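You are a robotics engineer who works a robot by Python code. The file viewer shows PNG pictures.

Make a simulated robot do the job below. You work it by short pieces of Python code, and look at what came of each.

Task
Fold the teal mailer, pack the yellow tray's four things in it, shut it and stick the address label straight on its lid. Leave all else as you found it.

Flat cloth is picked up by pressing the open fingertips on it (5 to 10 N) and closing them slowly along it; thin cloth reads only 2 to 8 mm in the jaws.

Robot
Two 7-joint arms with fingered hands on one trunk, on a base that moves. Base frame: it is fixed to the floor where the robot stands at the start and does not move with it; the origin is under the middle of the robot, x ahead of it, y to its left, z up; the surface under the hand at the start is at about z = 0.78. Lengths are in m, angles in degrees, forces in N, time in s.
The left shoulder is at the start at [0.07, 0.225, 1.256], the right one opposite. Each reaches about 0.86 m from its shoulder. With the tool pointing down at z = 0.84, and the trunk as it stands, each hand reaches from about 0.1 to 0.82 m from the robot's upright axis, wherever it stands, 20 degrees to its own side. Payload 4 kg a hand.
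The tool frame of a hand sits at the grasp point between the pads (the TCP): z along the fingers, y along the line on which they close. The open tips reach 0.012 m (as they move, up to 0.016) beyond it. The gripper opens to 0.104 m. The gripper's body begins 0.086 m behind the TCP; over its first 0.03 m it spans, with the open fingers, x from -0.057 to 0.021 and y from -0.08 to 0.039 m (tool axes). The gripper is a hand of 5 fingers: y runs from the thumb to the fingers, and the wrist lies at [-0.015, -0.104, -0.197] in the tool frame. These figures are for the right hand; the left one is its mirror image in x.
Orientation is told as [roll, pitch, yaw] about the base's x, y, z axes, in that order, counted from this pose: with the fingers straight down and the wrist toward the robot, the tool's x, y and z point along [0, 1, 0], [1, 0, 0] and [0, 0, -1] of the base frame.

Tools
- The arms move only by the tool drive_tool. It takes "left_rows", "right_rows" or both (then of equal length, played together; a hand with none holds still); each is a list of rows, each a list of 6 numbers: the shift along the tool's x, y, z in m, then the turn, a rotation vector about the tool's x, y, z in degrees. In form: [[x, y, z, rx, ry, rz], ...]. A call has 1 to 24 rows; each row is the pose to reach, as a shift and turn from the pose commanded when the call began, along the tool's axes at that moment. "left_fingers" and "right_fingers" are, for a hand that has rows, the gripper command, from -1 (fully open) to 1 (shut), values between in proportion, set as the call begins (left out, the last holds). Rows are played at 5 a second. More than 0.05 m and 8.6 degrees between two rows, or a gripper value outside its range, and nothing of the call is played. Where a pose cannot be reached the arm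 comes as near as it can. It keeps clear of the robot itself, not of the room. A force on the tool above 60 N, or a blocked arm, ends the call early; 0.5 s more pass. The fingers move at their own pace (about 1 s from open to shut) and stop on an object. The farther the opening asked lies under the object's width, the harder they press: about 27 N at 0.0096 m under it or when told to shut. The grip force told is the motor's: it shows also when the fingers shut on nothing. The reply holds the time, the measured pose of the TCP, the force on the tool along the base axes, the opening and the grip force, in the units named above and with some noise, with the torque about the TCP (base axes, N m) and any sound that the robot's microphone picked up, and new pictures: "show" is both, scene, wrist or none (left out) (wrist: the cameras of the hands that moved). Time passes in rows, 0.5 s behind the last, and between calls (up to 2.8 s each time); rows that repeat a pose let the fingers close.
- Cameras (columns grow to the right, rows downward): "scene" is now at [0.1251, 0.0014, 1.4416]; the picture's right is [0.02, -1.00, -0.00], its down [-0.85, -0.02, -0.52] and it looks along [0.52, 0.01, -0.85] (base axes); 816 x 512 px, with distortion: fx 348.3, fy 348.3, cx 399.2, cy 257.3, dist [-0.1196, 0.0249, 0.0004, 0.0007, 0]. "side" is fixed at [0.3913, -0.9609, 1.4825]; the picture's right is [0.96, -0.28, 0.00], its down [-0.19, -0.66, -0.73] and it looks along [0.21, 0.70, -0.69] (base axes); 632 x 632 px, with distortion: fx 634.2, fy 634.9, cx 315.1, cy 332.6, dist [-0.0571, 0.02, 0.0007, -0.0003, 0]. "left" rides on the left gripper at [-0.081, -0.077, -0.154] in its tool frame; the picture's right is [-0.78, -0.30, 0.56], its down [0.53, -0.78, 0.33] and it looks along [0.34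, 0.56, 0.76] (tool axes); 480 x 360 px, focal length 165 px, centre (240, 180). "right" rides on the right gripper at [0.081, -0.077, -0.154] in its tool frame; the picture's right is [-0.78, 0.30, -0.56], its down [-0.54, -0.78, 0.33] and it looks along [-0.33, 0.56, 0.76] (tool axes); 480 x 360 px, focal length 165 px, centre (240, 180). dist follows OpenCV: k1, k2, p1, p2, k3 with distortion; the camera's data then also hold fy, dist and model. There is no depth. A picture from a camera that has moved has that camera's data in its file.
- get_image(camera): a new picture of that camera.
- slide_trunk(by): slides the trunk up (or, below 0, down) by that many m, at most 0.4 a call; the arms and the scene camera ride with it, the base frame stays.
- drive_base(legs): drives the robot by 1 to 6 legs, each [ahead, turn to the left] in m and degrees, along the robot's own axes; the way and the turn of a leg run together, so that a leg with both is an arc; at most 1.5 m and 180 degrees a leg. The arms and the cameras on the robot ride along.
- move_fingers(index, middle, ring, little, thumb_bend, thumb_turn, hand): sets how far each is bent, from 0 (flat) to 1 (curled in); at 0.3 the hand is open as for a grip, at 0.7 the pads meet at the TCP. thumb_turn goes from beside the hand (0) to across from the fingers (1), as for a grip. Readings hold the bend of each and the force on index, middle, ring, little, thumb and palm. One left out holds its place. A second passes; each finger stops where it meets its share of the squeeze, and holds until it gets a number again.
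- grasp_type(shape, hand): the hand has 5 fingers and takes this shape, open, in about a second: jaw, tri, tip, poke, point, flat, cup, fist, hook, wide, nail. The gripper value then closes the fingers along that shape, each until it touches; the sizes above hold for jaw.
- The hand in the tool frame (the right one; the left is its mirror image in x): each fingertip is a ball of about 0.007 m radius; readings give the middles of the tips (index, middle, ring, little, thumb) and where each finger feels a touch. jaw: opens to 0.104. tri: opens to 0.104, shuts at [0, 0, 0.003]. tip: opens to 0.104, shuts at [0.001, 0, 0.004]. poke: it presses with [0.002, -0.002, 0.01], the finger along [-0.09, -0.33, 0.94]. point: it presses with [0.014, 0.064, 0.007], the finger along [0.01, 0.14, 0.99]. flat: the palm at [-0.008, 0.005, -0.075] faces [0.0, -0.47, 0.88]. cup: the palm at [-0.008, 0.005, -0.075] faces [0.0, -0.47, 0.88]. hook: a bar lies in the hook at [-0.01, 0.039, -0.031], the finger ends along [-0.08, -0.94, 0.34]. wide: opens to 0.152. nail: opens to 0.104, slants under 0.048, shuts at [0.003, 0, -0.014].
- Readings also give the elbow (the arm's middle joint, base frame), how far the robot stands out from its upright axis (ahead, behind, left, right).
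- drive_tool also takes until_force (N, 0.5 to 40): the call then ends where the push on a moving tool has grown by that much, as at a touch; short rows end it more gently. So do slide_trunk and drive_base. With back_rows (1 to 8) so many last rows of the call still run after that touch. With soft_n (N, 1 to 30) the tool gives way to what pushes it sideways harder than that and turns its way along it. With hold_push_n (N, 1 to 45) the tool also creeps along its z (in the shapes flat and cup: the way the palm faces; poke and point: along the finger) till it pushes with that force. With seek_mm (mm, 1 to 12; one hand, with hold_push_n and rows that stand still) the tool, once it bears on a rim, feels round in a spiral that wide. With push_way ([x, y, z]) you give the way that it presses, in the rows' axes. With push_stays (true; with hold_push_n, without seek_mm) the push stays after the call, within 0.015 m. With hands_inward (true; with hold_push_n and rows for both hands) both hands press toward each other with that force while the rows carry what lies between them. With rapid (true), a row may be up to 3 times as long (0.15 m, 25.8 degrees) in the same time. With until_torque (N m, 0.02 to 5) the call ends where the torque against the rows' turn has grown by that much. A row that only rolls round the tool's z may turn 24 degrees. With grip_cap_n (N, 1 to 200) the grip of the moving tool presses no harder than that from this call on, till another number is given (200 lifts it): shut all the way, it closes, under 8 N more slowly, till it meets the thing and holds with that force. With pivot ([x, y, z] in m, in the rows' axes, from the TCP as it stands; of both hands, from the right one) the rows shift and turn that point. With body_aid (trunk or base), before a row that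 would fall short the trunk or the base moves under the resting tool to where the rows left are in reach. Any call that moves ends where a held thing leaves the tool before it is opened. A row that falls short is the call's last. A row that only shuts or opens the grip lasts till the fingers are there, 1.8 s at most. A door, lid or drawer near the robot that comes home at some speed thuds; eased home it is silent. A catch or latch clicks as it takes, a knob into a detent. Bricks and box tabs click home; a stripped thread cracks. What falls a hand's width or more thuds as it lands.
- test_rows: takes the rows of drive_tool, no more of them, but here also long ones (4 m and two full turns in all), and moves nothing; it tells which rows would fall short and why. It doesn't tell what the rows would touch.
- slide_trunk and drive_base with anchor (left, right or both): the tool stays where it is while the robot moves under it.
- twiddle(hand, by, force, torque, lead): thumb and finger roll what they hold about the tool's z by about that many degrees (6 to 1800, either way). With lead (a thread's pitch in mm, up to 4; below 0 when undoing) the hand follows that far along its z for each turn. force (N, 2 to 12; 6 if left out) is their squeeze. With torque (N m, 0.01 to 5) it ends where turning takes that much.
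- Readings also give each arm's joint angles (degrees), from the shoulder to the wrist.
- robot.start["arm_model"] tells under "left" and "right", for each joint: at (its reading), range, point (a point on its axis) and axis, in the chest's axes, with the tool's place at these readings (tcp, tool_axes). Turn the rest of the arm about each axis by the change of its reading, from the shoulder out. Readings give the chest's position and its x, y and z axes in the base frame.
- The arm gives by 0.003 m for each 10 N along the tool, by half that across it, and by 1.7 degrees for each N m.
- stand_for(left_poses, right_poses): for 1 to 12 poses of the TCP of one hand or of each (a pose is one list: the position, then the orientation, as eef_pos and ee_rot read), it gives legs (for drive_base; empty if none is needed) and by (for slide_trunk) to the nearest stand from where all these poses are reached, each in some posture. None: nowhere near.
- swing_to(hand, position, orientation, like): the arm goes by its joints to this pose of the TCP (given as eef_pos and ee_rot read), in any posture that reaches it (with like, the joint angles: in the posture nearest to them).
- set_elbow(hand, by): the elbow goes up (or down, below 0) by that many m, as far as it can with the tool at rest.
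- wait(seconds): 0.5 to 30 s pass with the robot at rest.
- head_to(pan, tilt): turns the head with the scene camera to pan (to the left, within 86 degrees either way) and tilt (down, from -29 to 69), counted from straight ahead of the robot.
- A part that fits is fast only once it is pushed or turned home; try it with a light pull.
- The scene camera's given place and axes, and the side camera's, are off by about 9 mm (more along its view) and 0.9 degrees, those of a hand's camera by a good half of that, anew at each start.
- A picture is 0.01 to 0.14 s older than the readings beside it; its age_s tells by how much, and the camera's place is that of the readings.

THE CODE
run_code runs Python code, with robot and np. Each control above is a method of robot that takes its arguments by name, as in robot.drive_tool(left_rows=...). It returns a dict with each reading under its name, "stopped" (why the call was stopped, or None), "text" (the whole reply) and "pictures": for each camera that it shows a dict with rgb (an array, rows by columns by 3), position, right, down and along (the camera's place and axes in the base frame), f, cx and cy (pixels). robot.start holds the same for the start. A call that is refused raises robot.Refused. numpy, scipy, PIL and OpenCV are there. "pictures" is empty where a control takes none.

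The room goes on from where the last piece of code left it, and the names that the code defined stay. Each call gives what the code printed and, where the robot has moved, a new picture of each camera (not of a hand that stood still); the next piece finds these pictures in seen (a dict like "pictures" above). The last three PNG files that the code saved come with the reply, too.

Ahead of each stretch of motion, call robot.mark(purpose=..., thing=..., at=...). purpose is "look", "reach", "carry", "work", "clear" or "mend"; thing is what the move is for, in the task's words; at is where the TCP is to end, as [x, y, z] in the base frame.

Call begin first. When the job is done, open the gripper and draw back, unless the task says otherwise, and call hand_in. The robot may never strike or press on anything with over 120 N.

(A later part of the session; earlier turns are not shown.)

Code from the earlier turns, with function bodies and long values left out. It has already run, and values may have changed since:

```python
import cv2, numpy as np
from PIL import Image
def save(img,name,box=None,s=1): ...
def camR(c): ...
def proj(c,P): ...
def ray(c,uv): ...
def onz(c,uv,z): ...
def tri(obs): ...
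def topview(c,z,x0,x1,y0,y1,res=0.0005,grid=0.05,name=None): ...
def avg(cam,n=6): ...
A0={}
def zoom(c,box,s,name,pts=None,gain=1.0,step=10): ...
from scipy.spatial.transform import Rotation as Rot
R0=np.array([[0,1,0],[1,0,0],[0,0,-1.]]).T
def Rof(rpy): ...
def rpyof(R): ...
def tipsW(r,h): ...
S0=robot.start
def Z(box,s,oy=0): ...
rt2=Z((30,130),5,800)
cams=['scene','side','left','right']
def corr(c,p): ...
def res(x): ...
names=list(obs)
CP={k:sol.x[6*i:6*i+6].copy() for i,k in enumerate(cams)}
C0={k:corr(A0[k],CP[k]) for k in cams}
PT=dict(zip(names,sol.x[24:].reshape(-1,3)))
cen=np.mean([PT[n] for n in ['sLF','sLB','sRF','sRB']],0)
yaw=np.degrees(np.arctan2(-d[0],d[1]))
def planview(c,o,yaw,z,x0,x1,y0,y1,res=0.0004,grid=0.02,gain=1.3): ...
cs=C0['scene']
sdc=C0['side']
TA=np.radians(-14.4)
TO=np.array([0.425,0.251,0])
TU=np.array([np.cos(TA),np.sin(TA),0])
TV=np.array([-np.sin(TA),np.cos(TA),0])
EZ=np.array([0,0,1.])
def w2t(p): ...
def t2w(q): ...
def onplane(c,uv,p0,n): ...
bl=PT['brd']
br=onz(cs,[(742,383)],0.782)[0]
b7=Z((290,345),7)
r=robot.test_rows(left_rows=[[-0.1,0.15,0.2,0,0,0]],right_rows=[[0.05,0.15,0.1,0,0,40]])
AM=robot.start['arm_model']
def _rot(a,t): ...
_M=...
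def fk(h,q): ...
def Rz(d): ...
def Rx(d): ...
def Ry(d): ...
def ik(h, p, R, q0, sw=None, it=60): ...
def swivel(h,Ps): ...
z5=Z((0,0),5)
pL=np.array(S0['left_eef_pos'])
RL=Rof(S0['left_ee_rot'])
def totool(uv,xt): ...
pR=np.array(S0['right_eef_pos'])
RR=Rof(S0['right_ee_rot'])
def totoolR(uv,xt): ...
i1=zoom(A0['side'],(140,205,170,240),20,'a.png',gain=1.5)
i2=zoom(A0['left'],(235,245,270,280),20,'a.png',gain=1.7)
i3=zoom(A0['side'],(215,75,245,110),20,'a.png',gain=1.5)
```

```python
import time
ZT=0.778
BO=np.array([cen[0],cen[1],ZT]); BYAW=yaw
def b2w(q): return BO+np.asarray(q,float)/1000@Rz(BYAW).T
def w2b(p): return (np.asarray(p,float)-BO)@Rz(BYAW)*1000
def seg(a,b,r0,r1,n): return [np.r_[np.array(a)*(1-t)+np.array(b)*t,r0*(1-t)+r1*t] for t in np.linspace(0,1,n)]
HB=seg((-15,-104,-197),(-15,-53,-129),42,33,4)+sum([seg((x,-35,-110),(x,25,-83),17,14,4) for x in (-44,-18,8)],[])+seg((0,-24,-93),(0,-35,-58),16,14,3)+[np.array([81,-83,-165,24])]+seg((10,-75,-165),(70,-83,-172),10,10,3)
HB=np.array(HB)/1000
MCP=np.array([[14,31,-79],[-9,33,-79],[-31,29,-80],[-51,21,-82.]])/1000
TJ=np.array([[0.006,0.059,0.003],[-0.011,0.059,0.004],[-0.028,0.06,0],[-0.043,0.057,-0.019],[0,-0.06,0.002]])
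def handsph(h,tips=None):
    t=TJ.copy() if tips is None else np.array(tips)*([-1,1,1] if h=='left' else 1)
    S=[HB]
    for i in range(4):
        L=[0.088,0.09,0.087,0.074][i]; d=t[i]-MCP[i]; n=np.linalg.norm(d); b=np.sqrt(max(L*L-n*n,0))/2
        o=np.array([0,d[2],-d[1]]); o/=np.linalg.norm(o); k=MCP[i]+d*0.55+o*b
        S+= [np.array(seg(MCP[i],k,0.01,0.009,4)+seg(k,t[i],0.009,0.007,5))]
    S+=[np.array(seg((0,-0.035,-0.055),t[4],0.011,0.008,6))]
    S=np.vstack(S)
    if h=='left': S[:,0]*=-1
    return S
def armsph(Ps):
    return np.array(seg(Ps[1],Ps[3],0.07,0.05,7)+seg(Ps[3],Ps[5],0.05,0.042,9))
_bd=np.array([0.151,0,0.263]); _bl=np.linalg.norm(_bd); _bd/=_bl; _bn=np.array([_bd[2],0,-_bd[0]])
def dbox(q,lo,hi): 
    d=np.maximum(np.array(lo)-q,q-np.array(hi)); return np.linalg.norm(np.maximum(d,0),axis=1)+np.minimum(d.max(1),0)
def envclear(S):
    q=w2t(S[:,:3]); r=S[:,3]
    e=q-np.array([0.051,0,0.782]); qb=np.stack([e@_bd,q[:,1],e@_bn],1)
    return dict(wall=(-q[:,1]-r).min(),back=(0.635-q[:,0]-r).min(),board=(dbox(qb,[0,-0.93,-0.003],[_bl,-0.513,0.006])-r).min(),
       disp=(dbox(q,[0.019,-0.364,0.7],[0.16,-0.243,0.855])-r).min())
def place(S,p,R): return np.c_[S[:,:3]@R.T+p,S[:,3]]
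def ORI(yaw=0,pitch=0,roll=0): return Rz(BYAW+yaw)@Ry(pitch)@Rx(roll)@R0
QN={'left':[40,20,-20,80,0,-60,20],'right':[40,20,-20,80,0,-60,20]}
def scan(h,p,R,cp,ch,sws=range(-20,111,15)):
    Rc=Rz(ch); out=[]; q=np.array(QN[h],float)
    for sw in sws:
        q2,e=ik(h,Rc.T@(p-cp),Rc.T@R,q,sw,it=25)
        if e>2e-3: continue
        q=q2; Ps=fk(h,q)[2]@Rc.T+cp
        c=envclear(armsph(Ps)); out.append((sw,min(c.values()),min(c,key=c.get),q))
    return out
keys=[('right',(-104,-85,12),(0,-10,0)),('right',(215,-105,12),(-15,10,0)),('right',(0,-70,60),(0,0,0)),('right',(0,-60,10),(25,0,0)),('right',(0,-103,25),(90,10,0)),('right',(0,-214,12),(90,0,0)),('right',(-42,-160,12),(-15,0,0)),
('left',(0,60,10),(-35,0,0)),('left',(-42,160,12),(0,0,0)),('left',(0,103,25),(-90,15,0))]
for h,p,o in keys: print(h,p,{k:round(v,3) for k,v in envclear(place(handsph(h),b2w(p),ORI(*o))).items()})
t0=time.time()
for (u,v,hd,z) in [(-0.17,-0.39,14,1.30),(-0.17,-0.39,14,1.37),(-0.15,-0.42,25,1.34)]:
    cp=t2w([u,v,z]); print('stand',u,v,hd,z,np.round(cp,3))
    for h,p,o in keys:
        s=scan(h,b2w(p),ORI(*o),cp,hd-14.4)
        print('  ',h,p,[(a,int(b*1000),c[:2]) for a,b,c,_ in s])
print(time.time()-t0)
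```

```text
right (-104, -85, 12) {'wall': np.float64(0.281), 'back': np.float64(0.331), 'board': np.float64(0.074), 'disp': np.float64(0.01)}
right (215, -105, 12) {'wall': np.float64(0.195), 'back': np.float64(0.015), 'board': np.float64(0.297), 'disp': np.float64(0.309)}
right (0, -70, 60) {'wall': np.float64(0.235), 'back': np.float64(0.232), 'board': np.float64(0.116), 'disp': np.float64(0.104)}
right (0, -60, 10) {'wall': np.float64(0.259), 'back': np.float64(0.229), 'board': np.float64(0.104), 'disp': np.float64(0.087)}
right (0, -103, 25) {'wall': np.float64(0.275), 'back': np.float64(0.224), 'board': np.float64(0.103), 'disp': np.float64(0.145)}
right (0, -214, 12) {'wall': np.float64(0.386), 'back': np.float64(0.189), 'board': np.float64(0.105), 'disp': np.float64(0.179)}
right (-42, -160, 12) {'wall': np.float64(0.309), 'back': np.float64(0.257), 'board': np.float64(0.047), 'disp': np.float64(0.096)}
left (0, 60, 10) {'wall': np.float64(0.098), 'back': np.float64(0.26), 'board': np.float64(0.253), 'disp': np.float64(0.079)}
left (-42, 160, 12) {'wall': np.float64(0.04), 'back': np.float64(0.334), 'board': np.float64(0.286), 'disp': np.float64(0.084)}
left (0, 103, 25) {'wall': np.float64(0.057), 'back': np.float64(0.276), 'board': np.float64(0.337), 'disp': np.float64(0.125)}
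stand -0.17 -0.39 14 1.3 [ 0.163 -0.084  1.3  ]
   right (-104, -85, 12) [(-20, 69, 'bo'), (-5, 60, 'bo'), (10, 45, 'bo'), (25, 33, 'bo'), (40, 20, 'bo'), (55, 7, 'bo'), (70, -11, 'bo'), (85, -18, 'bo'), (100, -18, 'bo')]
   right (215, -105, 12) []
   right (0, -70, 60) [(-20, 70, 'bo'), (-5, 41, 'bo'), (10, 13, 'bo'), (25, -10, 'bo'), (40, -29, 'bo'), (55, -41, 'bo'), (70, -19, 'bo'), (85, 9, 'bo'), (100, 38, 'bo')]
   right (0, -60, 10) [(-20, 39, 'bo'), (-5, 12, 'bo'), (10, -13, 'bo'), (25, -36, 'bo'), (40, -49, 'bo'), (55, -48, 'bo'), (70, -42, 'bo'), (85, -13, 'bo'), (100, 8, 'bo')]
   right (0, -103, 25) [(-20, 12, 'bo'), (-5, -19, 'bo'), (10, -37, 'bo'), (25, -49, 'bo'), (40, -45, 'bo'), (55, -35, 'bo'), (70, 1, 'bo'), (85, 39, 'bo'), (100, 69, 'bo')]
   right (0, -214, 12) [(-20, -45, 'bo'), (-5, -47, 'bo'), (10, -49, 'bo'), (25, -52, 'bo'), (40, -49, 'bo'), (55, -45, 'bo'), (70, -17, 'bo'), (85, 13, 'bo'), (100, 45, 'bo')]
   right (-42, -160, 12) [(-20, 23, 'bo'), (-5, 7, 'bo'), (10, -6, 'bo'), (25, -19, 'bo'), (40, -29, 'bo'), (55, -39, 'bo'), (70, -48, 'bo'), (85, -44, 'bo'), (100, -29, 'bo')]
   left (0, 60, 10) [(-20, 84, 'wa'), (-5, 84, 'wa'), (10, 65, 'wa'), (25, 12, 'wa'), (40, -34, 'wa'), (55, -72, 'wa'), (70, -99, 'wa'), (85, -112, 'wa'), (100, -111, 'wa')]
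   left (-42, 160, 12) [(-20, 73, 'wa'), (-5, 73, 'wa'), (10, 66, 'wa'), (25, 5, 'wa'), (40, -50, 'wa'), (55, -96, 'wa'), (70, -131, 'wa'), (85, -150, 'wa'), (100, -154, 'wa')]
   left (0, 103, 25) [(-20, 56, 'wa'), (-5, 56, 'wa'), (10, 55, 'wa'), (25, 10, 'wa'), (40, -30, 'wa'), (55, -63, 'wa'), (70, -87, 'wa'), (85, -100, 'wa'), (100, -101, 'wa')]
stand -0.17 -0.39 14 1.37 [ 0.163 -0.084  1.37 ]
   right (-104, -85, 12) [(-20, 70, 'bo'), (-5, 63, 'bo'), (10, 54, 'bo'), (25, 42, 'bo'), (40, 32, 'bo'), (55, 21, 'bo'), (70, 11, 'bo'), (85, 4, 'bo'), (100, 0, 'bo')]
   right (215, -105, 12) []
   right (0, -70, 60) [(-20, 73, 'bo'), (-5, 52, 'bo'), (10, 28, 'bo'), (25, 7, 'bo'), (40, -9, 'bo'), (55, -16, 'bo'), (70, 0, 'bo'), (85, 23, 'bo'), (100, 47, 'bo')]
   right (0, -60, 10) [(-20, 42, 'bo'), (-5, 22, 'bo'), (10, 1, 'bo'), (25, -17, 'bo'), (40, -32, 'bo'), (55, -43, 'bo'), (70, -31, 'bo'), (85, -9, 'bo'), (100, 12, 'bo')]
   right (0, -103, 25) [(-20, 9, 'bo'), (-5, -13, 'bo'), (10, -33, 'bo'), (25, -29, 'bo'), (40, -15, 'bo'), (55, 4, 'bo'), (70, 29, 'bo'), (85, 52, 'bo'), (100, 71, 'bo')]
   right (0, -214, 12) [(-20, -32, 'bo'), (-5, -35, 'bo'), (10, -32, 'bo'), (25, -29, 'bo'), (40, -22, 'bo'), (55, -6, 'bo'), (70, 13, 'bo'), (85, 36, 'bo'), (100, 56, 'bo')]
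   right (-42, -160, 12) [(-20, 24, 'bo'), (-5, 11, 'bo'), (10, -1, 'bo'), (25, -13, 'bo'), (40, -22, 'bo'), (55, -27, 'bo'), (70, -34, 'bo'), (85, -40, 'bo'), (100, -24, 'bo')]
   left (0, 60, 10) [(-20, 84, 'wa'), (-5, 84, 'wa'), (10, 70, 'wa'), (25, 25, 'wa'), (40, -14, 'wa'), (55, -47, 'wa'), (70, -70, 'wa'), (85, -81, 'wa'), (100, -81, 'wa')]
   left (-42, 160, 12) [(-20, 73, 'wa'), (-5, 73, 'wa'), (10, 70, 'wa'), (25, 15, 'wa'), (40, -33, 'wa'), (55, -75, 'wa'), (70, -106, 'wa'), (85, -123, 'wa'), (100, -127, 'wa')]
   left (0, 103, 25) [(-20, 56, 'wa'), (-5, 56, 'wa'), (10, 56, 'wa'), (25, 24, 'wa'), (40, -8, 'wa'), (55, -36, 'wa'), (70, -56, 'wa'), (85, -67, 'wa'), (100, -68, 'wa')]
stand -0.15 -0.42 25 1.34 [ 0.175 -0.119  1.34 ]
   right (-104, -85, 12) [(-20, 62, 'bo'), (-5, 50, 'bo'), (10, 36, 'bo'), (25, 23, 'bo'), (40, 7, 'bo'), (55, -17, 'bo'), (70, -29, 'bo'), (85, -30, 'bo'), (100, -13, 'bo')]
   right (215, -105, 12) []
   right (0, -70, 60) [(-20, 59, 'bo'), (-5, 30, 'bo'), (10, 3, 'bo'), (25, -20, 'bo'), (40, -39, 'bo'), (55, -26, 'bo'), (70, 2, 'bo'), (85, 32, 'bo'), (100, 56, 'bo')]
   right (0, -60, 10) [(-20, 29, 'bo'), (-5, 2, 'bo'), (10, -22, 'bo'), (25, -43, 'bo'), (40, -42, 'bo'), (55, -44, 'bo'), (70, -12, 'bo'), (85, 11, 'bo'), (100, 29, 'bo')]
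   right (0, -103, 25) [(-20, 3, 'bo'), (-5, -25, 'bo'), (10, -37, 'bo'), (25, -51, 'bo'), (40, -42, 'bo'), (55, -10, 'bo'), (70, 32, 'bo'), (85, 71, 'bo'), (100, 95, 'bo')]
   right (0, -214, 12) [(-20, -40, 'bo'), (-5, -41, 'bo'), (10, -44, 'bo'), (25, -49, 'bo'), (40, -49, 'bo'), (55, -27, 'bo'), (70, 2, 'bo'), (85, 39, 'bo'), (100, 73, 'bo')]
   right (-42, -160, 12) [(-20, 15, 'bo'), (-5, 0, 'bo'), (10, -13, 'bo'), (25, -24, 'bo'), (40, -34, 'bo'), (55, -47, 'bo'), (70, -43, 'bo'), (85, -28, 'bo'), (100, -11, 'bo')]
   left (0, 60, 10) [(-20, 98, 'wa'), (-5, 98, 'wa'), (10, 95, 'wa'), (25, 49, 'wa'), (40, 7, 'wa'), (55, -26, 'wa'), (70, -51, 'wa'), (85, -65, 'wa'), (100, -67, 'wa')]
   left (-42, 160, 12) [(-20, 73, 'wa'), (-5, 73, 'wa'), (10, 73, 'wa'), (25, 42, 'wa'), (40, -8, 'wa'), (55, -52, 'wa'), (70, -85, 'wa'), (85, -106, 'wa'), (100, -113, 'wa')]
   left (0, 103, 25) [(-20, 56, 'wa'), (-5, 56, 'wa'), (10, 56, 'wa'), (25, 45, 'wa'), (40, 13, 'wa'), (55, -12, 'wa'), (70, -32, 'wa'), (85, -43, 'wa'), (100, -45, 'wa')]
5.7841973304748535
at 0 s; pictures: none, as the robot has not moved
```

```python
keys=[('left',(212,100,8),(15,5,0)),('left',(-40,108,140),(0,0,0)),('left',(-104,85,8),(0,-5,0)),('left',(-42,160,8),(0,0,0)),('left',(0,50,10),(-35,0,0)),
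('right',(-35,-40,10),(0,0,0)),('right',(-35,-40,10),(40,0,0)),('right',(0,-40,10),(80,0,0)),('right',(0,-103,25),(90,10,0)),('right',(0,-214,12),(90,0,0))]
for h,p,o in keys: print(h,p,{k:int(v*1000) for k,v in envclear(place(handsph(h),b2w(p),ORI(*o))).items()})
for (u,v,hd,z) in [(-0.16,-0.38,0,1.31),(-0.16,-0.39,-8,1.35),(-0.16,-0.38,8,1.29)]:
    cp=t2w([u,v,z]); print('stand',u,v,hd,z,np.round(cp,3))
    for h,p,o in keys:
        s=scan(h,b2w(p),ORI(*o),cp,hd-14.4,sws=[-15,0,15,30,45] if h=='left' else [-15,0,30,60,75,90,105,120])
        print('  ',h,p,o,[(a,int(b*1000)) for a,b,c,_ in s], np.round(s[len(s)//4 if h=='left' else -2][3]) if len(s)>1 else '')
```

```text
left (212, 100, 8) {'wall': 28, 'back': 76, 'board': 391, 'disp': 266}
left (-40, 108, 140) {'wall': 89, 'back': 319, 'board': 238, 'disp': 92}
left (-104, 85, 8) {'wall': 128, 'back': 376, 'board': 195, 'disp': 27}
left (-42, 160, 8) {'wall': 39, 'back': 334, 'board': 286, 'disp': 80}
left (0, 50, 10) {'wall': 108, 'back': 257, 'board': 243, 'disp': 80}
right (-35, -40, 10) {'wall': 214, 'back': 273, 'board': 134, 'disp': 62}
right (-35, -40, 10) {'wall': 239, 'back': 270, 'board': 93, 'disp': 75}
right (0, -40, 10) {'wall': 220, 'back': 247, 'board': 133, 'disp': 108}
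right (0, -103, 25) {'wall': 275, 'back': 224, 'board': 102, 'disp': 144}
right (0, -214, 12) {'wall': 385, 'back': 189, 'board': 104, 'disp': 179}
stand -0.16 -0.38 0 1.31 [ 0.176 -0.077  1.31 ]
   left (212, 100, 8) (15, 5, 0) [(-15, 84), (0, 84), (15, 64), (30, 36), (45, 11)] [ 33.   1.   2.  51. -16. -56.  32.]
   left (-40, 108, 140) (0, 0, 0) [(-15, 84), (0, 84), (15, 30), (30, -36), (45, -93)] [-12.   1.  -2. 130. -10. -83.  14.]
   left (-104, 85, 8) (0, -5, 0) [(-15, 81), (0, 62), (15, 1), (30, -51), (45, -91)] [-27.   8. -16. 115. -26. -52.  41.]
   left (-42, 160, 8) (0, 0, 0) [(-15, 73), (0, 73), (15, 54), (30, -8), (45, -65)] [-18.  -3.  10. 111.  -3. -55.   4.]
   left (0, 50, 10) (-35, 0, 0) [(-15, 84), (0, 84), (15, 44), (30, -11), (45, -59)] [ -5.  -0.   1. 100.  15. -61. -26.]
   right (-35, -40, 10) (0, 0, 0) [(-15, 80), (0, 55), (30, 13), (60, -12), (75, -20), (90, -10), (105, 17), (120, 44)] [  69.   -2. -128.   83.   24.  -59.  112.]
   right (-35, -40, 10) (40, 0, 0) [(-15, 35), (0, 15), (30, -21), (60, -40), (75, -47), (90, -24), (105, -3), (120, 14)] [  68.    8. -124.   82.   24.  -28.   70.]
   right (0, -40, 10) (80, 0, 0) [(-15, 11), (0, -9), (30, -45), (60, -33), (75, -9), (90, 12), (105, 32), (120, 47)] [  67.    3. -118.   56.  127.  -28.  -66.]
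   right (0, -103, 25) (90, 10, 0) [(-15, 0), (0, -21), (30, -41), (60, -14), (75, 12), (90, 37), (105, 57), (120, 71)] [  70.    6. -116.   58.  115.  -41.  -66.]
   right (0, -214, 12) (90, 0, 0) [(-15, -35), (0, -37), (30, -41), (60, -27), (75, -4), (90, 19), (105, 41), (120, 58)] [  65.   19. -109.   52.  134.  -48.  -96.]
stand -0.16 -0.39 -8 1.35 [ 0.173 -0.087  1.35 ]
   left (212, 100, 8) (15, 5, 0) [(-15, 89), (0, 89), (15, 79), (30, 49), (45, 23)] [ 27.   6.  12.  51. -16. -51.  30.]
   left (-40, 108, 140) (0, 0, 0) [(-15, 106), (0, 106), (15, 59), (30, -9), (45, -68)] [-20.  -4.  11. 129.  -7. -73.  10.]
   left (-104, 85, 8) (0, -5, 0) [(-15, 81), (0, 81), (15, 29), (30, -24), (45, -66)] [-33.   3.  -4. 110. -27. -41.  41.]
   left (-42, 160, 8) (0, 0, 0) [(-15, 73), (0, 73), (15, 73), (30, 35), (45, -23)] [-20. -10.  24. 106.   4. -47.  -6.]
   left (0, 50, 10) (-35, 0, 0) [(-15, 106), (0, 106), (15, 71), (30, 15), (45, -33)] [-10.  -2.  13.  97.  20. -55. -34.]
   right (-35, -40, 10) (0, 0, 0) [(-15, 85), (0, 68), (30, 35), (60, 16), (75, 12), (90, 15), (105, 30), (120, 49)] [  62.  -14. -132.   66.   25.  -50.  107.]
   right (-35, -40, 10) (40, 0, 0) [(-15, 37), (0, 22), (30, -2), (60, -19), (75, -25), (90, -19), (105, -2), (120, 13)] [  63.   -6. -127.   64.   32.  -20.   60.]
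   right (0, -40, 10) (80, 0, 0) [(30, -1), (60, 1), (75, 5), (90, 11), (105, 18), (120, 24)] [  56.  -19. -124.   22.  146.  -40.  -89.]
   right (0, -103, 25) (90, 10, 0) [(0, 1), (30, 0), (60, 12), (75, 22), (90, 31), (105, 40), (120, 48)] [  61.  -14. -120.   28.  129.  -48.  -85.]
   right (0, -214, 12) (90, 0, 0) [(120, 19)] 
stand -0.16 -0.38 8 1.29 [ 0.176 -0.077  1.29 ]
   left (212, 100, 8) (15, 5, 0) [(-15, 77), (0, 77), (15, 65), (30, 43), (45, 23)] [ 41.  -4.  -5.  42. -17. -54.  34.]
   left (-40, 108, 140) (0, 0, 0) [(-15, 77), (0, 77), (15, 25), (30, -39), (45, -95)] [ -4.   1. -12. 128. -10. -88.  15.]
   left (-104, 85, 8) (0, -5, 0) [(-15, 77), (0, 65), (15, 3), (30, -49), (45, -90)] [-21.   9. -23. 115. -24. -58.  37.]
   left (-42, 160, 8) (0, 0, 0) [(-15, 73), (0, 73), (15, 39), (30, -23), (45, -78)] [-13.   0.  -1. 110.  -4. -60.   7.]
   left (0, 50, 10) (-35, 0, 0) [(-15, 77), (0, 77), (15, 38), (30, -16), (45, -63)] [  0.  -0.  -8.  98.  14. -64. -23.]
   right (-35, -40, 10) (0, 0, 0) [(-15, 73), (0, 46), (30, -2), (60, -33), (75, -42), (90, -14), (105, 19), (120, 48)] [  71.    8. -126.   93.   23.  -65.  116.]
   right (-35, -40, 10) (40, 0, 0) [(-15, 34), (0, 7), (30, -33), (60, -45), (75, -42), (90, -18), (105, 2), (120, 20)] [  70.   18. -122.   92.   19.  -34.   76.]
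   right (0, -40, 10) (80, 0, 0) [(-15, 13), (0, -16), (30, -46), (60, -42), (75, -8), (90, 23), (105, 47), (120, 63)] [  69.   16. -116.   71.  113.  -24.  -51.]
   right (0, -103, 25) (90, 10, 0) [(-15, 2), (0, -28), (30, -52), (60, -29), (75, 8), (90, 44), (105, 71), (120, 86)] [  72.   20. -113.   72.  107.  -38.  -55.]
   right (0, -214, 12) (90, 0, 0) [(-15, -47), (0, -49), (30, -50), (60, -41), (75, -12), (90, 19), (105, 49), (120, 73)] [  65.   34. -106.   67.  128.  -43.  -89.]
at 0 s; pictures: none, as the robot has not moved
```

```python
LAST={}
def upd(r):
    for k,v in r.items():
        if k not in('pictures','text'): LAST[k]=v
    return r
def chest(): 
    return np.array(LAST['chest position']),np.array(LAST['chest axes']).T
def armstate(h):
    cp,Rc=chest(); q=LAST[h+'_joint angles']; t,T,Ps,As=fk(h,q); W=Ps@Rc.T+cp
    return swivel(h,Ps),{k:int(v*1000) for k,v in envclear(armsph(W)).items()}
def rep(r,hs=('left','right'),tips=False):
    upd(r)
    print('t',r.get('time'),'stopped',r.get('stopped'),*[l for l in r['text'].split('\n') if any(w in l.lower() for w in ('sound','click','thud','heard','short','note','touch'))])
    for h in hs:
        sw,cl=armstate(h)
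        print(' ',h,'B',np.round(w2b(LAST[h+'_eef_pos']),1),'rot',LAST[h+'_ee_rot'],'F',LAST[h+'_contact_force'],'w',LAST[h+'_grip_width'],'ff',LAST[h+'_finger forces'],'q',LAST[h+'_joint angles'],'sw %.0f'%sw,min(cl.items(),key=lambda a:a[1]))
        if tips: print('    tips B',np.round(w2b(tipsW(LAST,h)),1).tolist())
upd(robot.start)
robot.mark(purpose='reach',thing='teal mailer',at=[0.66,-0.13,1.10])
r=robot.slide_trunk(by=0.095); rep(r)
r=robot.drive_base(legs=[[0.02,-40],[0.17,21.6]]); rep(r)
print(r['text'])
print(w2t(np.array(LAST['chest position'])))
```

```text
t 1.7 stopped None
  left B [-169.7  173.7  348.7] rot [0.0, 0.1, 0.1] F [-0.3, -0.6, 0.0] w 0.1038 ff [0.0, 0.0, 0.0, 0.0, 0.1, 0.1] q [29.3, 2.0, -22.5, 122.9, -1.2, -115.1, 22.1] sw 12 ('wall', 15)
  right B [-225.9 -139.   320. ] rot [0.1, 0.1, -0.1] F [0.1, -0.8, -0.6] w 0.1035 ff [0.0, 0.0, 0.1, 0.0, 0.0, 0.0] q [73.4, 63.8, -84.8, 137.4, 41.9, -79.1, 77.4] sw 88 ('board', 260)
t 5.8 stopped None
  left B [  5.4 -76.8 349.4] rot [0.0, 0.0, -18.4] F [0.2, 0.4, 0.8] w 0.1038 ff [0.0, 0.0, 0.0, 0.0, 0.0, 0.0] q [29.4, 1.9, -22.4, 122.9, -1.3, -115.2, 21.9] sw 12 ('wall', 105)
  right B [-143.4 -355.4  320.3] rot [0.1, 0.0, -18.4] F [-0.5, 0.0, 0.2] w 0.1038 ff [0.0, 0.0, 0.0, 0.1, 0.0, 0.0] q [73.4, 63.6, -84.7, 137.3, 42.1, -79.3, 77.3] sw 87 ('board', 211)
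time: 5.8
left_eef_pos: [0.6712, -0.1464, 1.1274]
left_ee_rot: [0.0, 0.0, -18.4]
left_contact_force: [0.2, 0.4, 0.8]
left_moment: [-0.01, -0.03, -0.04]
left_grip_width: 0.1038
left_finger_force: 0.0
left_shape: jaw
left_bend: [0.3, 0.3, 0.3, 0.3, 0.3, 0.97]
left_finger forces: [0.0, 0.0, 0.0, 0.0, 0.0, 0.0]
left_fingertips: [[-0.006, 0.0584, 0.0033], [0.0105, 0.0589, 0.0047], [0.0277, 0.0604, 0.0005], [0.0428, 0.0572, -0.0184], [0.0, -0.0584, 0.002]]
left_joint angles: [29.4, 1.9, -22.4, 122.9, -1.3, -115.2, 21.9]
left_elbow: [0.4745, 0.0516, 1.0714]
right_eef_pos: [0.5191, -0.4233, 1.0983]
right_ee_rot: [0.1, 0.0, -18.4]
right_contact_force: [-0.5, 0.0, 0.2]
right_moment: [0.02, 0.03, 0.0]
right_grip_width: 0.1038
right_finger_force: 0.1
right_shape: jaw
right_bend: [0.3, 0.3, 0.3, 0.3, 0.3, 0.97]
right_finger forces: [0.0, 0.0, 0.0, 0.1, 0.0, 0.0]
right_fingertips: [[0.006, 0.0585, 0.003], [-0.0111, 0.0592, 0.004], [-0.0272, 0.0591, -0.0003], [-0.0433, 0.0569, -0.0187], [-0.0003, -0.0592, 0.0024]]
right_joint angles: [73.4, 63.6, -84.7, 137.3, 42.1, -79.3, 77.3]
right_elbow: [0.2229, -0.6486, 1.3064]
trunk travel left (down, up): [-0.846, 0.094]
robot x, y, heading: [0.1669, -0.0909, -18.4]
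stands out: [0.574, 0.27, 0.308, 0.576]
chest position: [0.165, -0.0902, 1.3511]
chest axes: [[0.9494, -0.3141, 0.0005], [0.3141, 0.9494, 0.0003], [-0.0005, -0.0001, 1.0]]
head pan, tilt: [1.1, 58.6]
[-0.16697863 -0.39513995  1.3511    ]
at 6 s; pictures: scene, right, left, side
```

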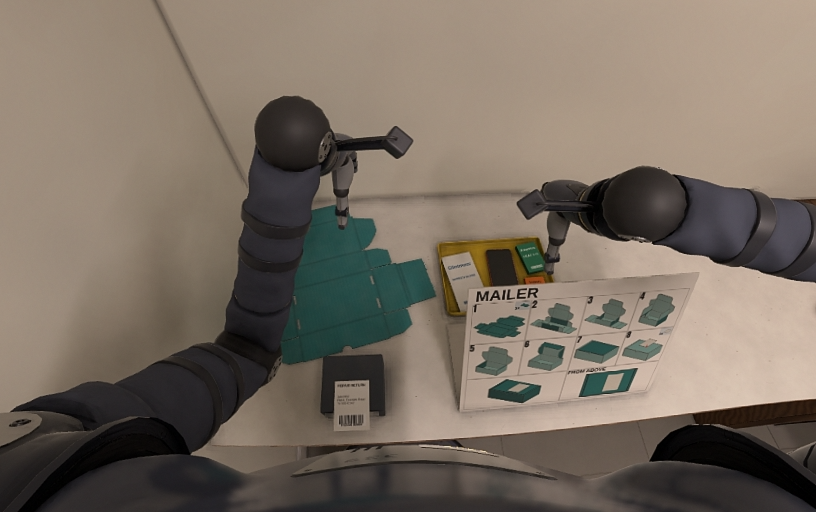

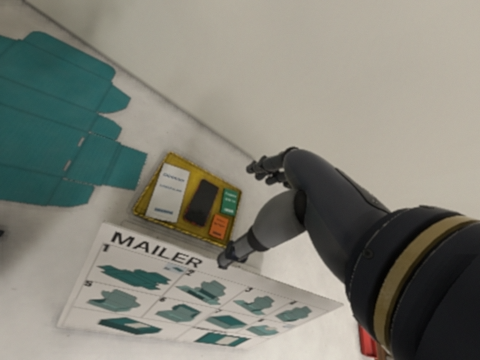

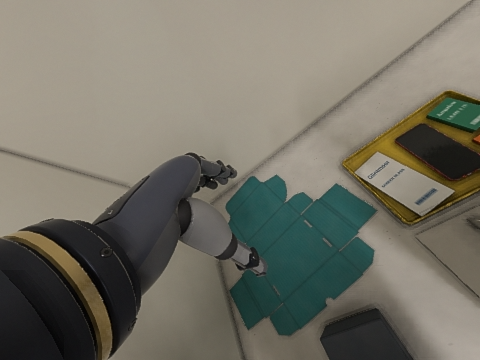

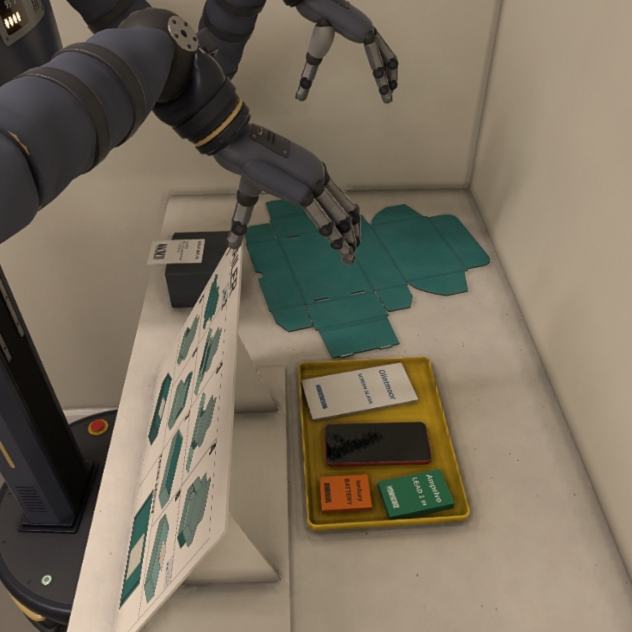

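```python
def shot(cam,n=4):
    c,_=avg(cam,n); o=corr(c,CP[cam]); o['raw']=c; return o
A1={k:shot(k,8) for k in cams}
c=A1['scene']
# rectify card
ss=np.arange(_bl+0.005,-0.005,-0.0003); vs=np.arange(-0.505,-0.94,-0.0003)
S_,V_=np.meshgrid(ss,vs,indexing='ij')
Q=np.stack([0.051+S_.ravel()*_bd[0],V_.ravel(),0.782+S_.ravel()*_bd[2]],1)
uv=proj(c,t2w(Q)).astype(np.float32)
im=cv2.remap(c['rgb'],uv[:,0].reshape(S_.shape),uv[:,1].reshape(S_.shape),cv2.INTER_CUBIC)
Image.fromarray(np.clip(im*1.4,0,255).astype(np.uint8)).save('a.png')
pts=np.array([PT[n] for n in names])
i1=zoom(c,(275,200,575,440),4,'b.png',pts=proj(c,pts),gain=1.4)
i2=zoom(A1['left'],(215,160,385,340),5,'c.png',pts=proj(A1['left'],pts),gain=1.5)
i3=zoom(A1['right'],(0,50,170,230),5,'c.png',pts=proj(A1['right'],pts),gain=1.4)
Image.fromarray(np.hstack([i2,i3])).save('c.png')
```

```text
at 6 s; pictures: a.png, b.png, c.png
```

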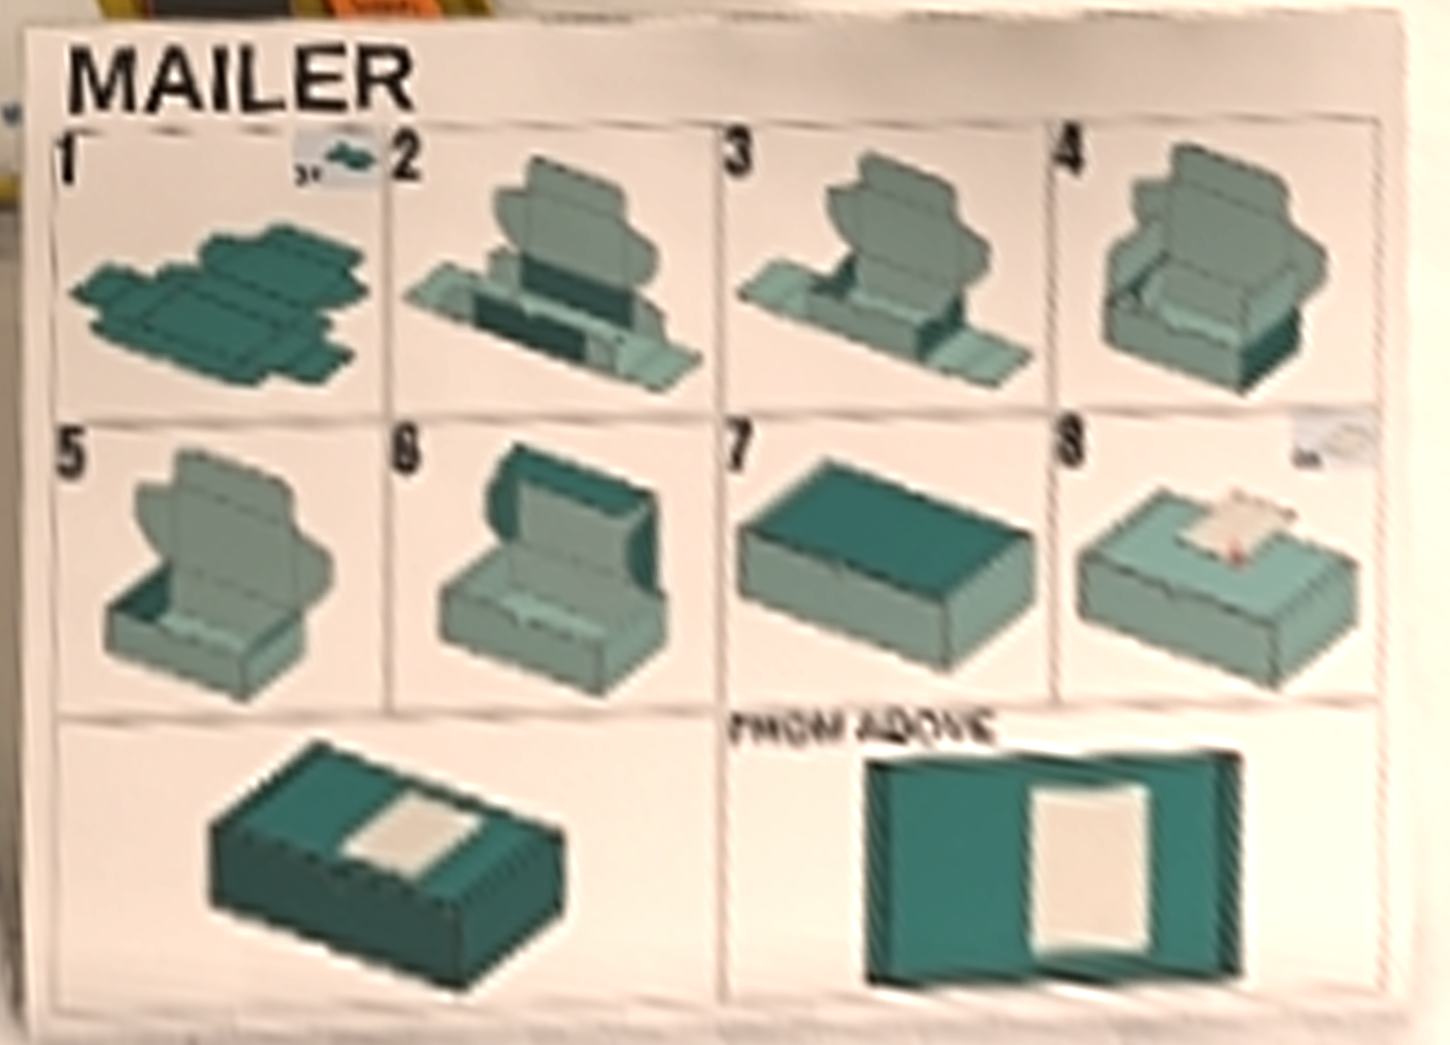

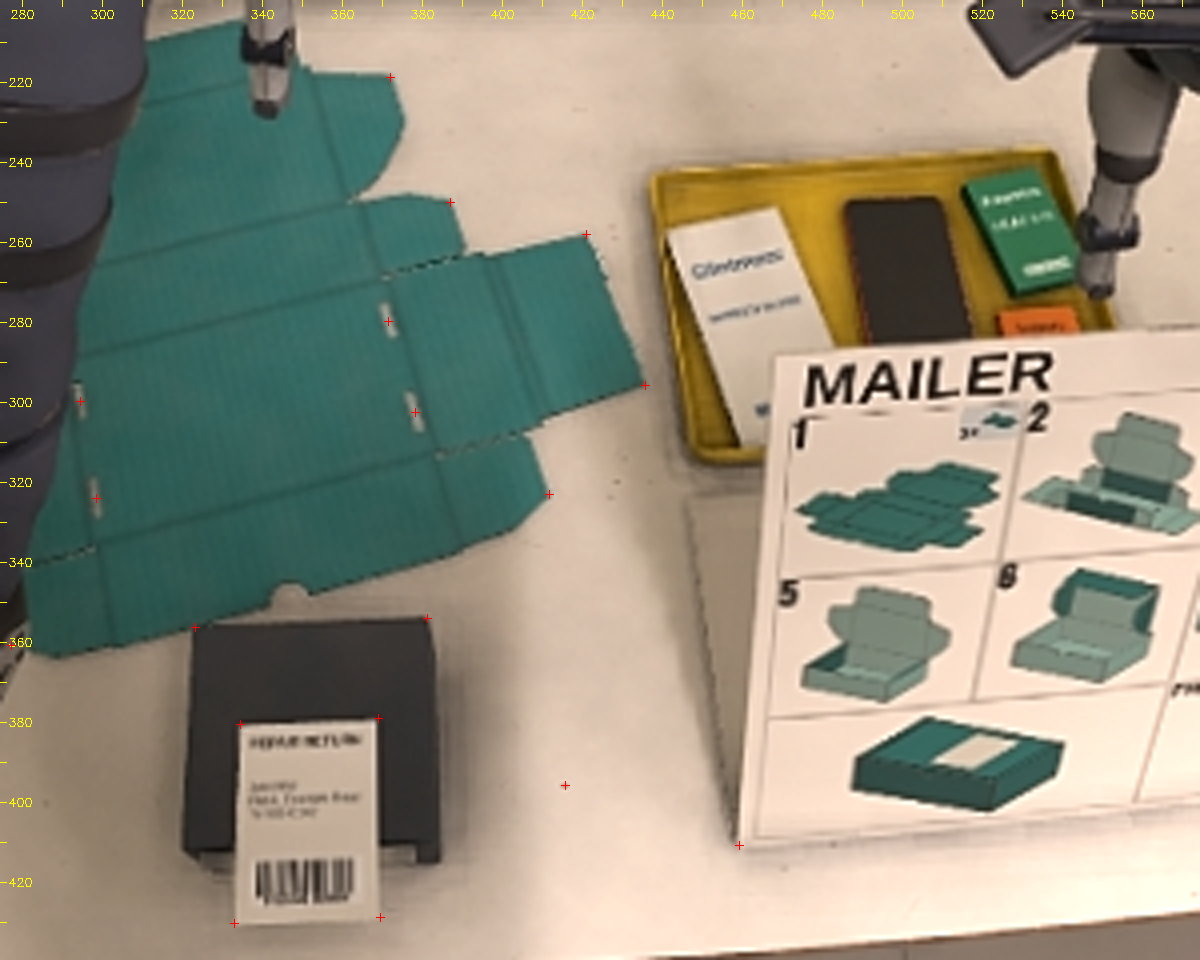

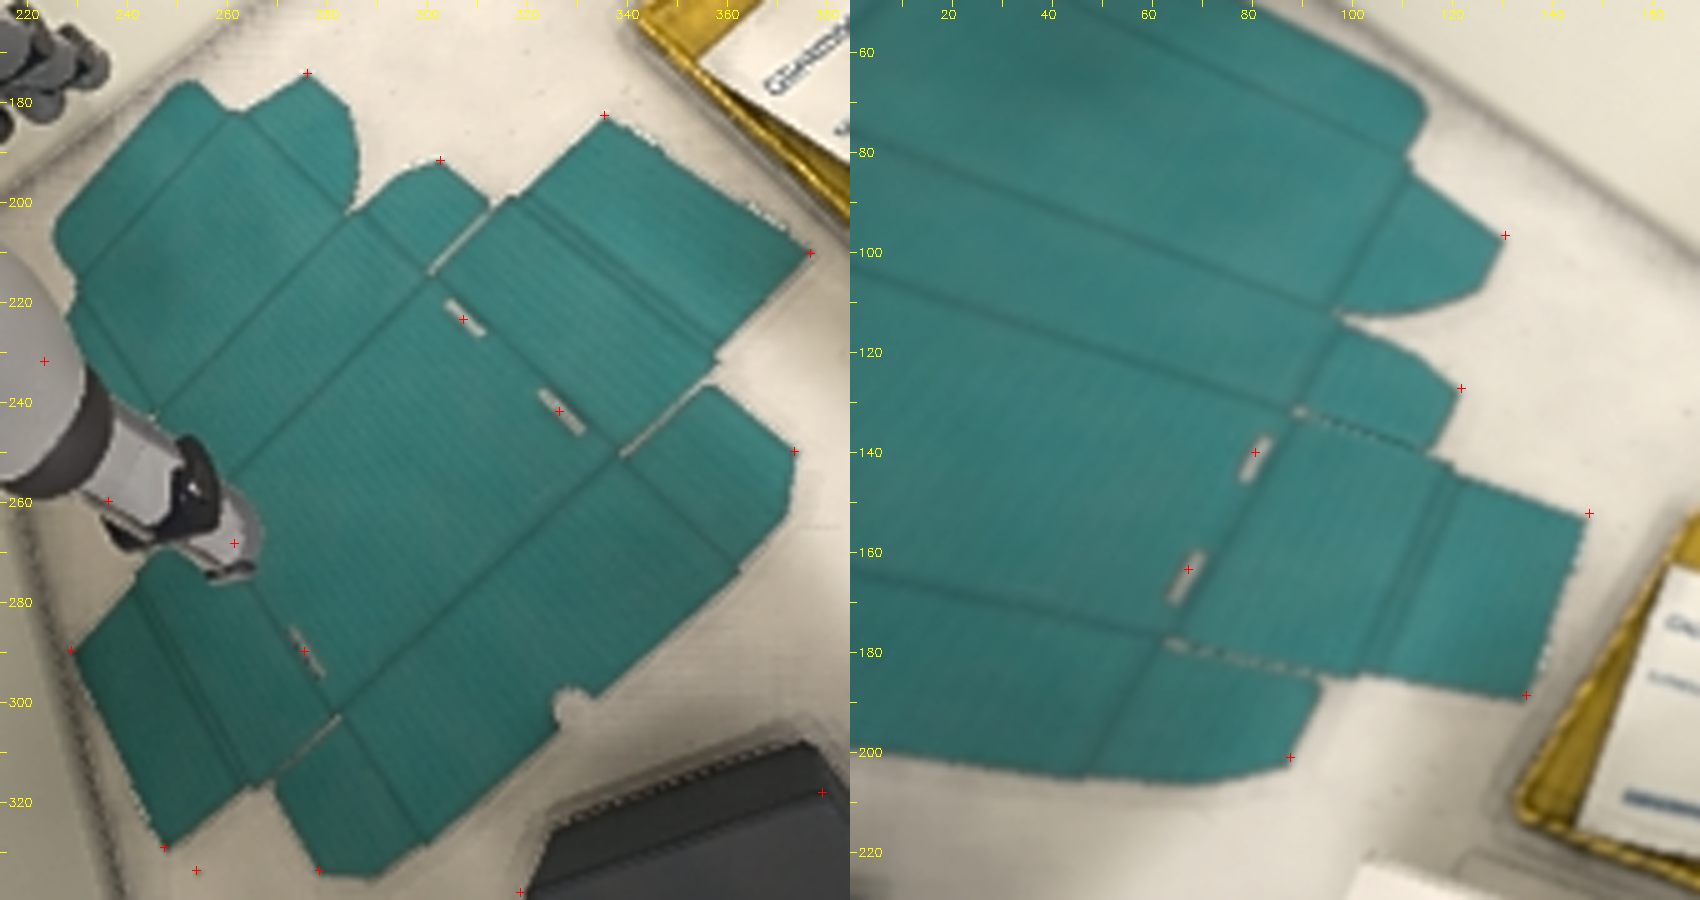

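```python
from scipy.spatial.transform import Slerp
from scipy.interpolate import PchipInterpolator
CMD={h:(np.array(LAST[h+'_eef_pos']),Rof(LAST[h+'_ee_rot'])) for h in ['left','right']}
def meas(h): return np.array(LAST[h+'_eef_pos']),Rof(LAST[h+'_ee_rot'])
def path(h,wps,step=0.035,astep=6.5,n=None,start=None,ease=True):
    p0,Ra=CMD[h] if start is None else start
    Ps=[p0]+[np.array(w[0],float) for w in wps]; Rs=[Ra]
    for w in wps: Rs.append(Rs[-1] if w[1] is None else w[1])
    d=[max(np.linalg.norm(Ps[i+1]-Ps[i])/step,np.degrees(Rot.from_matrix(Rs[i].T@Rs[i+1]).magnitude())/astep,1e-3) for i in range(len(wps))]
    s=np.r_[0,np.cumsum(d)]
    if n is None: n=int(np.ceil(s[-1]*(1.2 if ease else 1.0)))
    n=max(n,1); t=np.arange(1,n+1)/n
    if ease: t=t-0.2*np.sin(2*np.pi*t)/(2*np.pi)
    t=np.clip(t*s[-1],0,s[-1])
    P=PchipInterpolator(s,np.array(Ps))(t) if len(wps)>1 else p0+(Ps[1]-p0)*(t/s[-1])[:,None]
    Q=Slerp(s,Rot.from_matrix(np.array(Rs)))(t).as_matrix()
    return list(zip(P,Q))
def rows(h,ps):
    p0,Ra=CMD[h]
    return [list(map(float,np.r_[Ra.T@(p-p0),np.degrees(Rot.from_matrix(Ra.T@R).as_rotvec())])) for p,R in ps]
def predict(L=None,R=None,verbose=True,tips={}):
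    cp,Rc=chest(); out={}; SP={}
    n=max(len(L or []),len(R or []))
    for h,ps in (('left',L),('right',R)):
        q=np.array(LAST[h+'_joint angles'],float); worst={}; emax=0; SP[h]=[]; sws=[]
        hs=handsph(h,tips.get(h,LAST[h+'_fingertips']))
        for p,Rm in (ps or [CMD[h]]*n):
            q,e=ik(h,Rc.T@(p-cp),Rc.T@Rm,q); emax=max(emax,e); Ps=fk(h,q)[2]; sws.append(int(swivel(h,Ps)))
            S=np.vstack([armsph(Ps@Rc.T+cp),place(hs,p,Rm)]); SP[h].append(S)
            for k,v in envclear(S).items(): worst[k]=min(worst.get(k,9999),int(v*1000))
        if verbose and ps: print(' pred',h,'n',len(ps),'err %.4f'%emax,'q',np.round(q),'sw',sws[::max(1,len(sws)//5)],sws[-1],worst)
        out[h]=worst
    dm=min((np.linalg.norm(a[:,None,:3]-b[None,:,:3],axis=2)-a[:,None,3]-b[None,:,3]).min() for a,b in zip(SP['left'],SP['right']))
    if verbose: print(' pred hand-hand',int(dm*1000))
    return out,dm
def play(L=None,R=None,lf=None,rf=None,quiet=False,tips=False,**kw):
    n=max(len(L or []),len(R or [])); r=None
    if L: L=L+[L[-1]]*(n-len(L))
    if R: R=R+[R[-1]]*(n-len(R))
    k=int(np.ceil(n/24)); m=int(np.ceil(n/k))
    for i in range(0,n,m):
        a=dict(kw)
        if L: a['left_rows']=rows('left',L[i:i+m])
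        if R: a['right_rows']=rows('right',R[i:i+m])
        if lf is not None and i==0: a['left_fingers']=float(lf)
        if rf is not None and i==0: a['right_fingers']=float(rf)
        r=robot.drive_tool(**a); upd(r)
        for h,ps in (('left',L),('right',R)):
            if ps: 
                CMD[h]=ps[i:i+m][-1]
                if r['stopped'] or 'hold_push_n' in kw or 'soft_n' in kw: CMD[h]=cmd_est(h)
        if r['stopped']: break
    if not quiet: rep(r,[h for h,ps in (('left',L),('right',R)) if ps],tips)
    return r
def cmd_est(h):
    p,Rm=meas(h); F=np.array(LAST[h+'_contact_force']); f=Rm.T@F
    if np.linalg.norm(F)<1.5: f*=0
    return p-Rm@(f*[0.00015,0.00015,0.0003]),Rm
def both(wl,wr,**k):
    n=max(len(path('left',wl,**k)),len(path('right',wr,**k)))
    return path('left',wl,n=n,**k),path('right',wr,n=n,**k)
L,R=both([(b2w([100,70,230]),ORI(5))],[(b2w([-100,-200,325]),ORI(-10)),(b2w([-60,-110,250]),ORI(-5))])
predict(L,R);
print(robot.test_rows(left_rows=rows('left',L),right_rows=rows('right',R))['text'])
```

```text
pred left n 10 err 0.0000 q [ 16.  13.  -6. 110.  -3. -92.  28.] sw [12, 12, 13, 14, 14] 15 {'wall': 60, 'back': 176, 'board': 222, 'disp': 172}
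 pred right n 10 err 0.0000 q [ 69.  15. -94. 113.  31. -87.  87.] sw [86, 83, 81, 79, 79] 78 {'wall': 280, 'back': 283, 'board': 43, 'disp': 174}
 pred hand-hand 80
every row is in reach
left fingertips at the last pose, as now bent (base frame): [[0.826, -0.002, 1.005], [0.826, 0.015, 1.004], [0.825, 0.032, 1.008], [0.821, 0.047, 1.027], [0.709, -0.005, 1.006]]
right fingertips at the last pose, as now bent (base frame): [[0.663, -0.178, 1.025], [0.662, -0.195, 1.024], [0.661, -0.212, 1.028], [0.657, -0.227, 1.047], [0.546, -0.173, 1.026]]
at 6 s; pictures: scene, side
```

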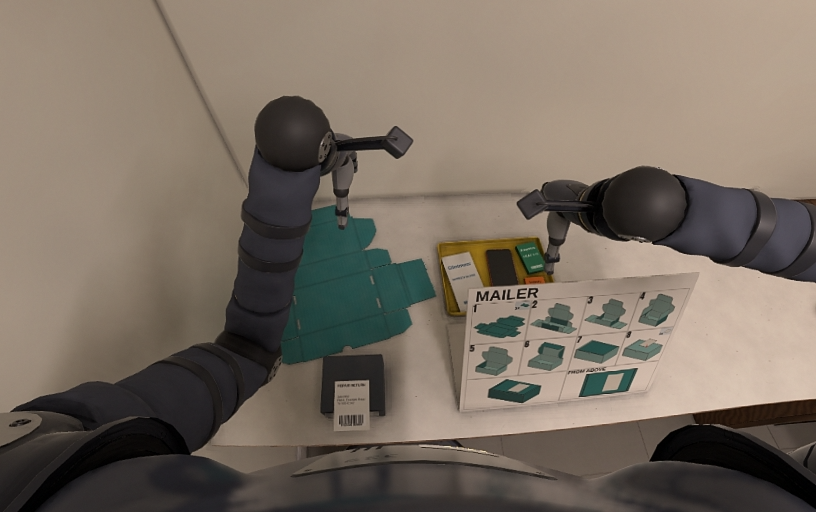

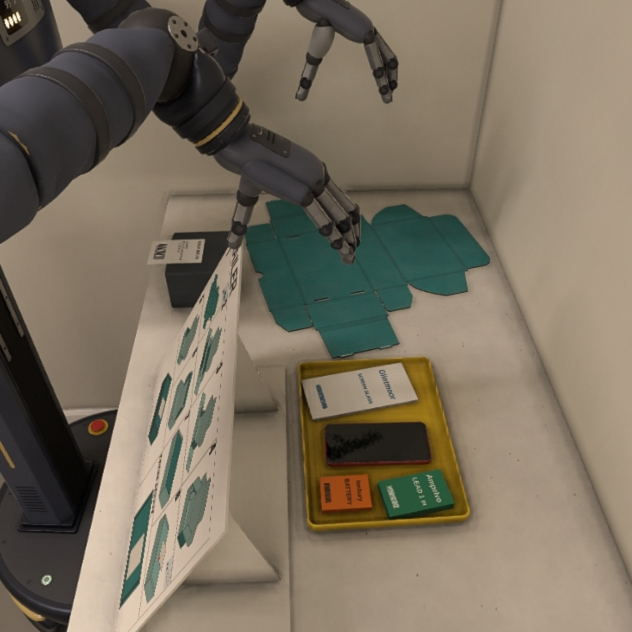

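```python
def G(mm): return float(np.clip(1-mm/52.0,-1,1))
robot.mark(purpose='reach',thing='teal mailer',at=list(map(float,L[-1][0])))
r=robot.grasp_type(shape='nail',hand='left'); upd(r); print(r['left_fingertips'],r['left_bend'])
r=play(L,R,lf=G(40),rf=G(36))
print(r['left_fingertips'],r['left_bend'],r['right_fingertips'],r['right_bend'],r['chest position'])
```

```text
[[-0.0004, 0.058, 0.0017], [0.009, -0.0034, -0.0433], [0.0246, -0.0067, -0.0517], [0.036, -0.0083, -0.0564], [0.0, -0.0584, 0.002]] [0.31, 0.9, 0.93, 0.93, 0.33, 0.97]
t 9.4 stopped None
  left B [ 99.   68.8 231.2] rot [0.3, 0.1, 4.4] F [-0.6, -0.3, -0.3] w 0.0412 ff [0.1, 0.0, 0.0, 0.0, 0.0, 0.0] q [18.0, 21.8, -13.4, 110.4, 3.5, -92.8, 37.6] sw 26 ('wall', 15)
  right B [ -60.6 -112.   249.8] rot [-0.2, 0.1, -5.9] F [-0.2, 0.1, -0.2] w 0.0352 ff [0.1, 0.1, 0.1, 0.0, 0.0, 0.0] q [69.1, 15.6, -93.4, 112.9, 31.1, -87.2, 86.5] sw 78 ('board', 136)
[[-0.0015, 0.0268, -0.0143], [0.0093, -0.0025, -0.0478], [0.0247, -0.0069, -0.0551], [0.037, -0.0082, -0.0608], [-0.0016, -0.0286, -0.0156]] [0.65, 0.93, 0.95, 0.96, 0.43, 1.0] [[0.0058, 0.0253, 0.0036], [-0.0114, 0.0247, 0.0043], [-0.0274, 0.0259, 0.0001], [-0.042, 0.0279, -0.0118], [-0.0007, -0.0254, 0.0028]] [0.56, 0.56, 0.56, 0.56, 0.56, 1.0] [0.1657, -0.0906, 1.3496]
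at 9 s; pictures: scene, right, left, side
```

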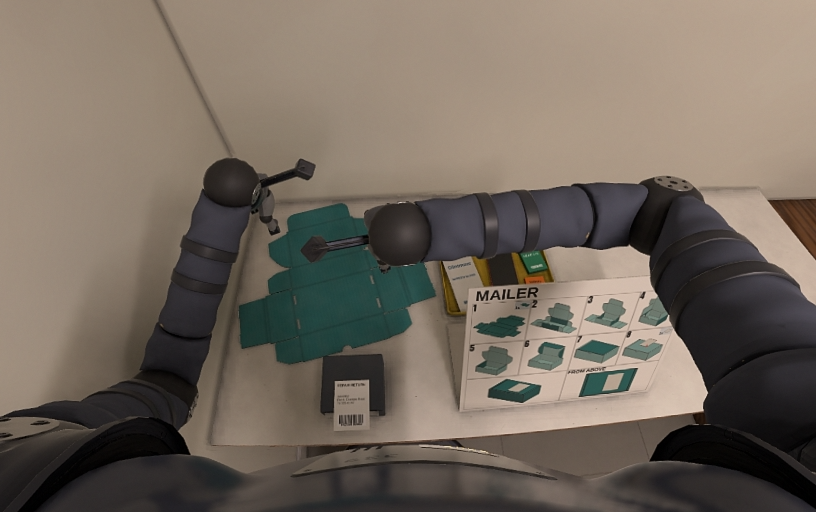

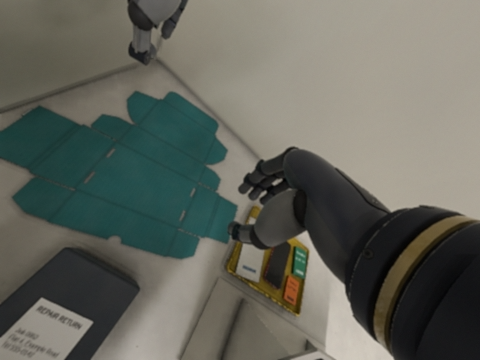

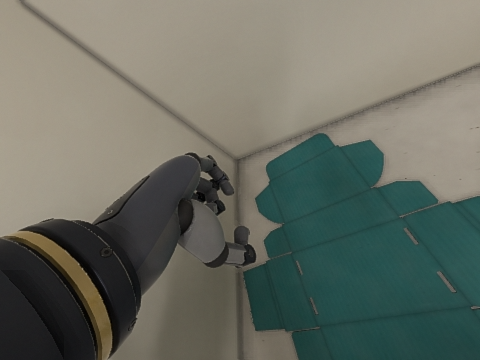

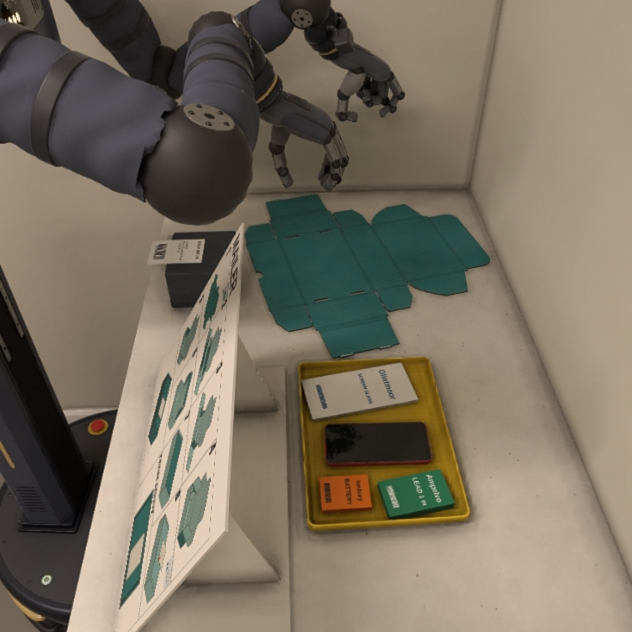

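```python
A2={k:shot(k,8) for k in ['side','left','right']}
T=tipsW(LAST,'left')
i1=zoom(A2['side'],(325,50,415,130),10,'a.png',pts=proj(A2['side'],T[[0,4]]),gain=1.7)
i2=zoom(A2['left'],(180,145,280,278),6,'a.png',pts=proj(A2['left'],T[[0,4]]),gain=1.9)
Image.fromarray(np.hstack([i1[:798],i2[:798]])).save('a.png')
```

```text
at 9 s; pictures: a.png
```

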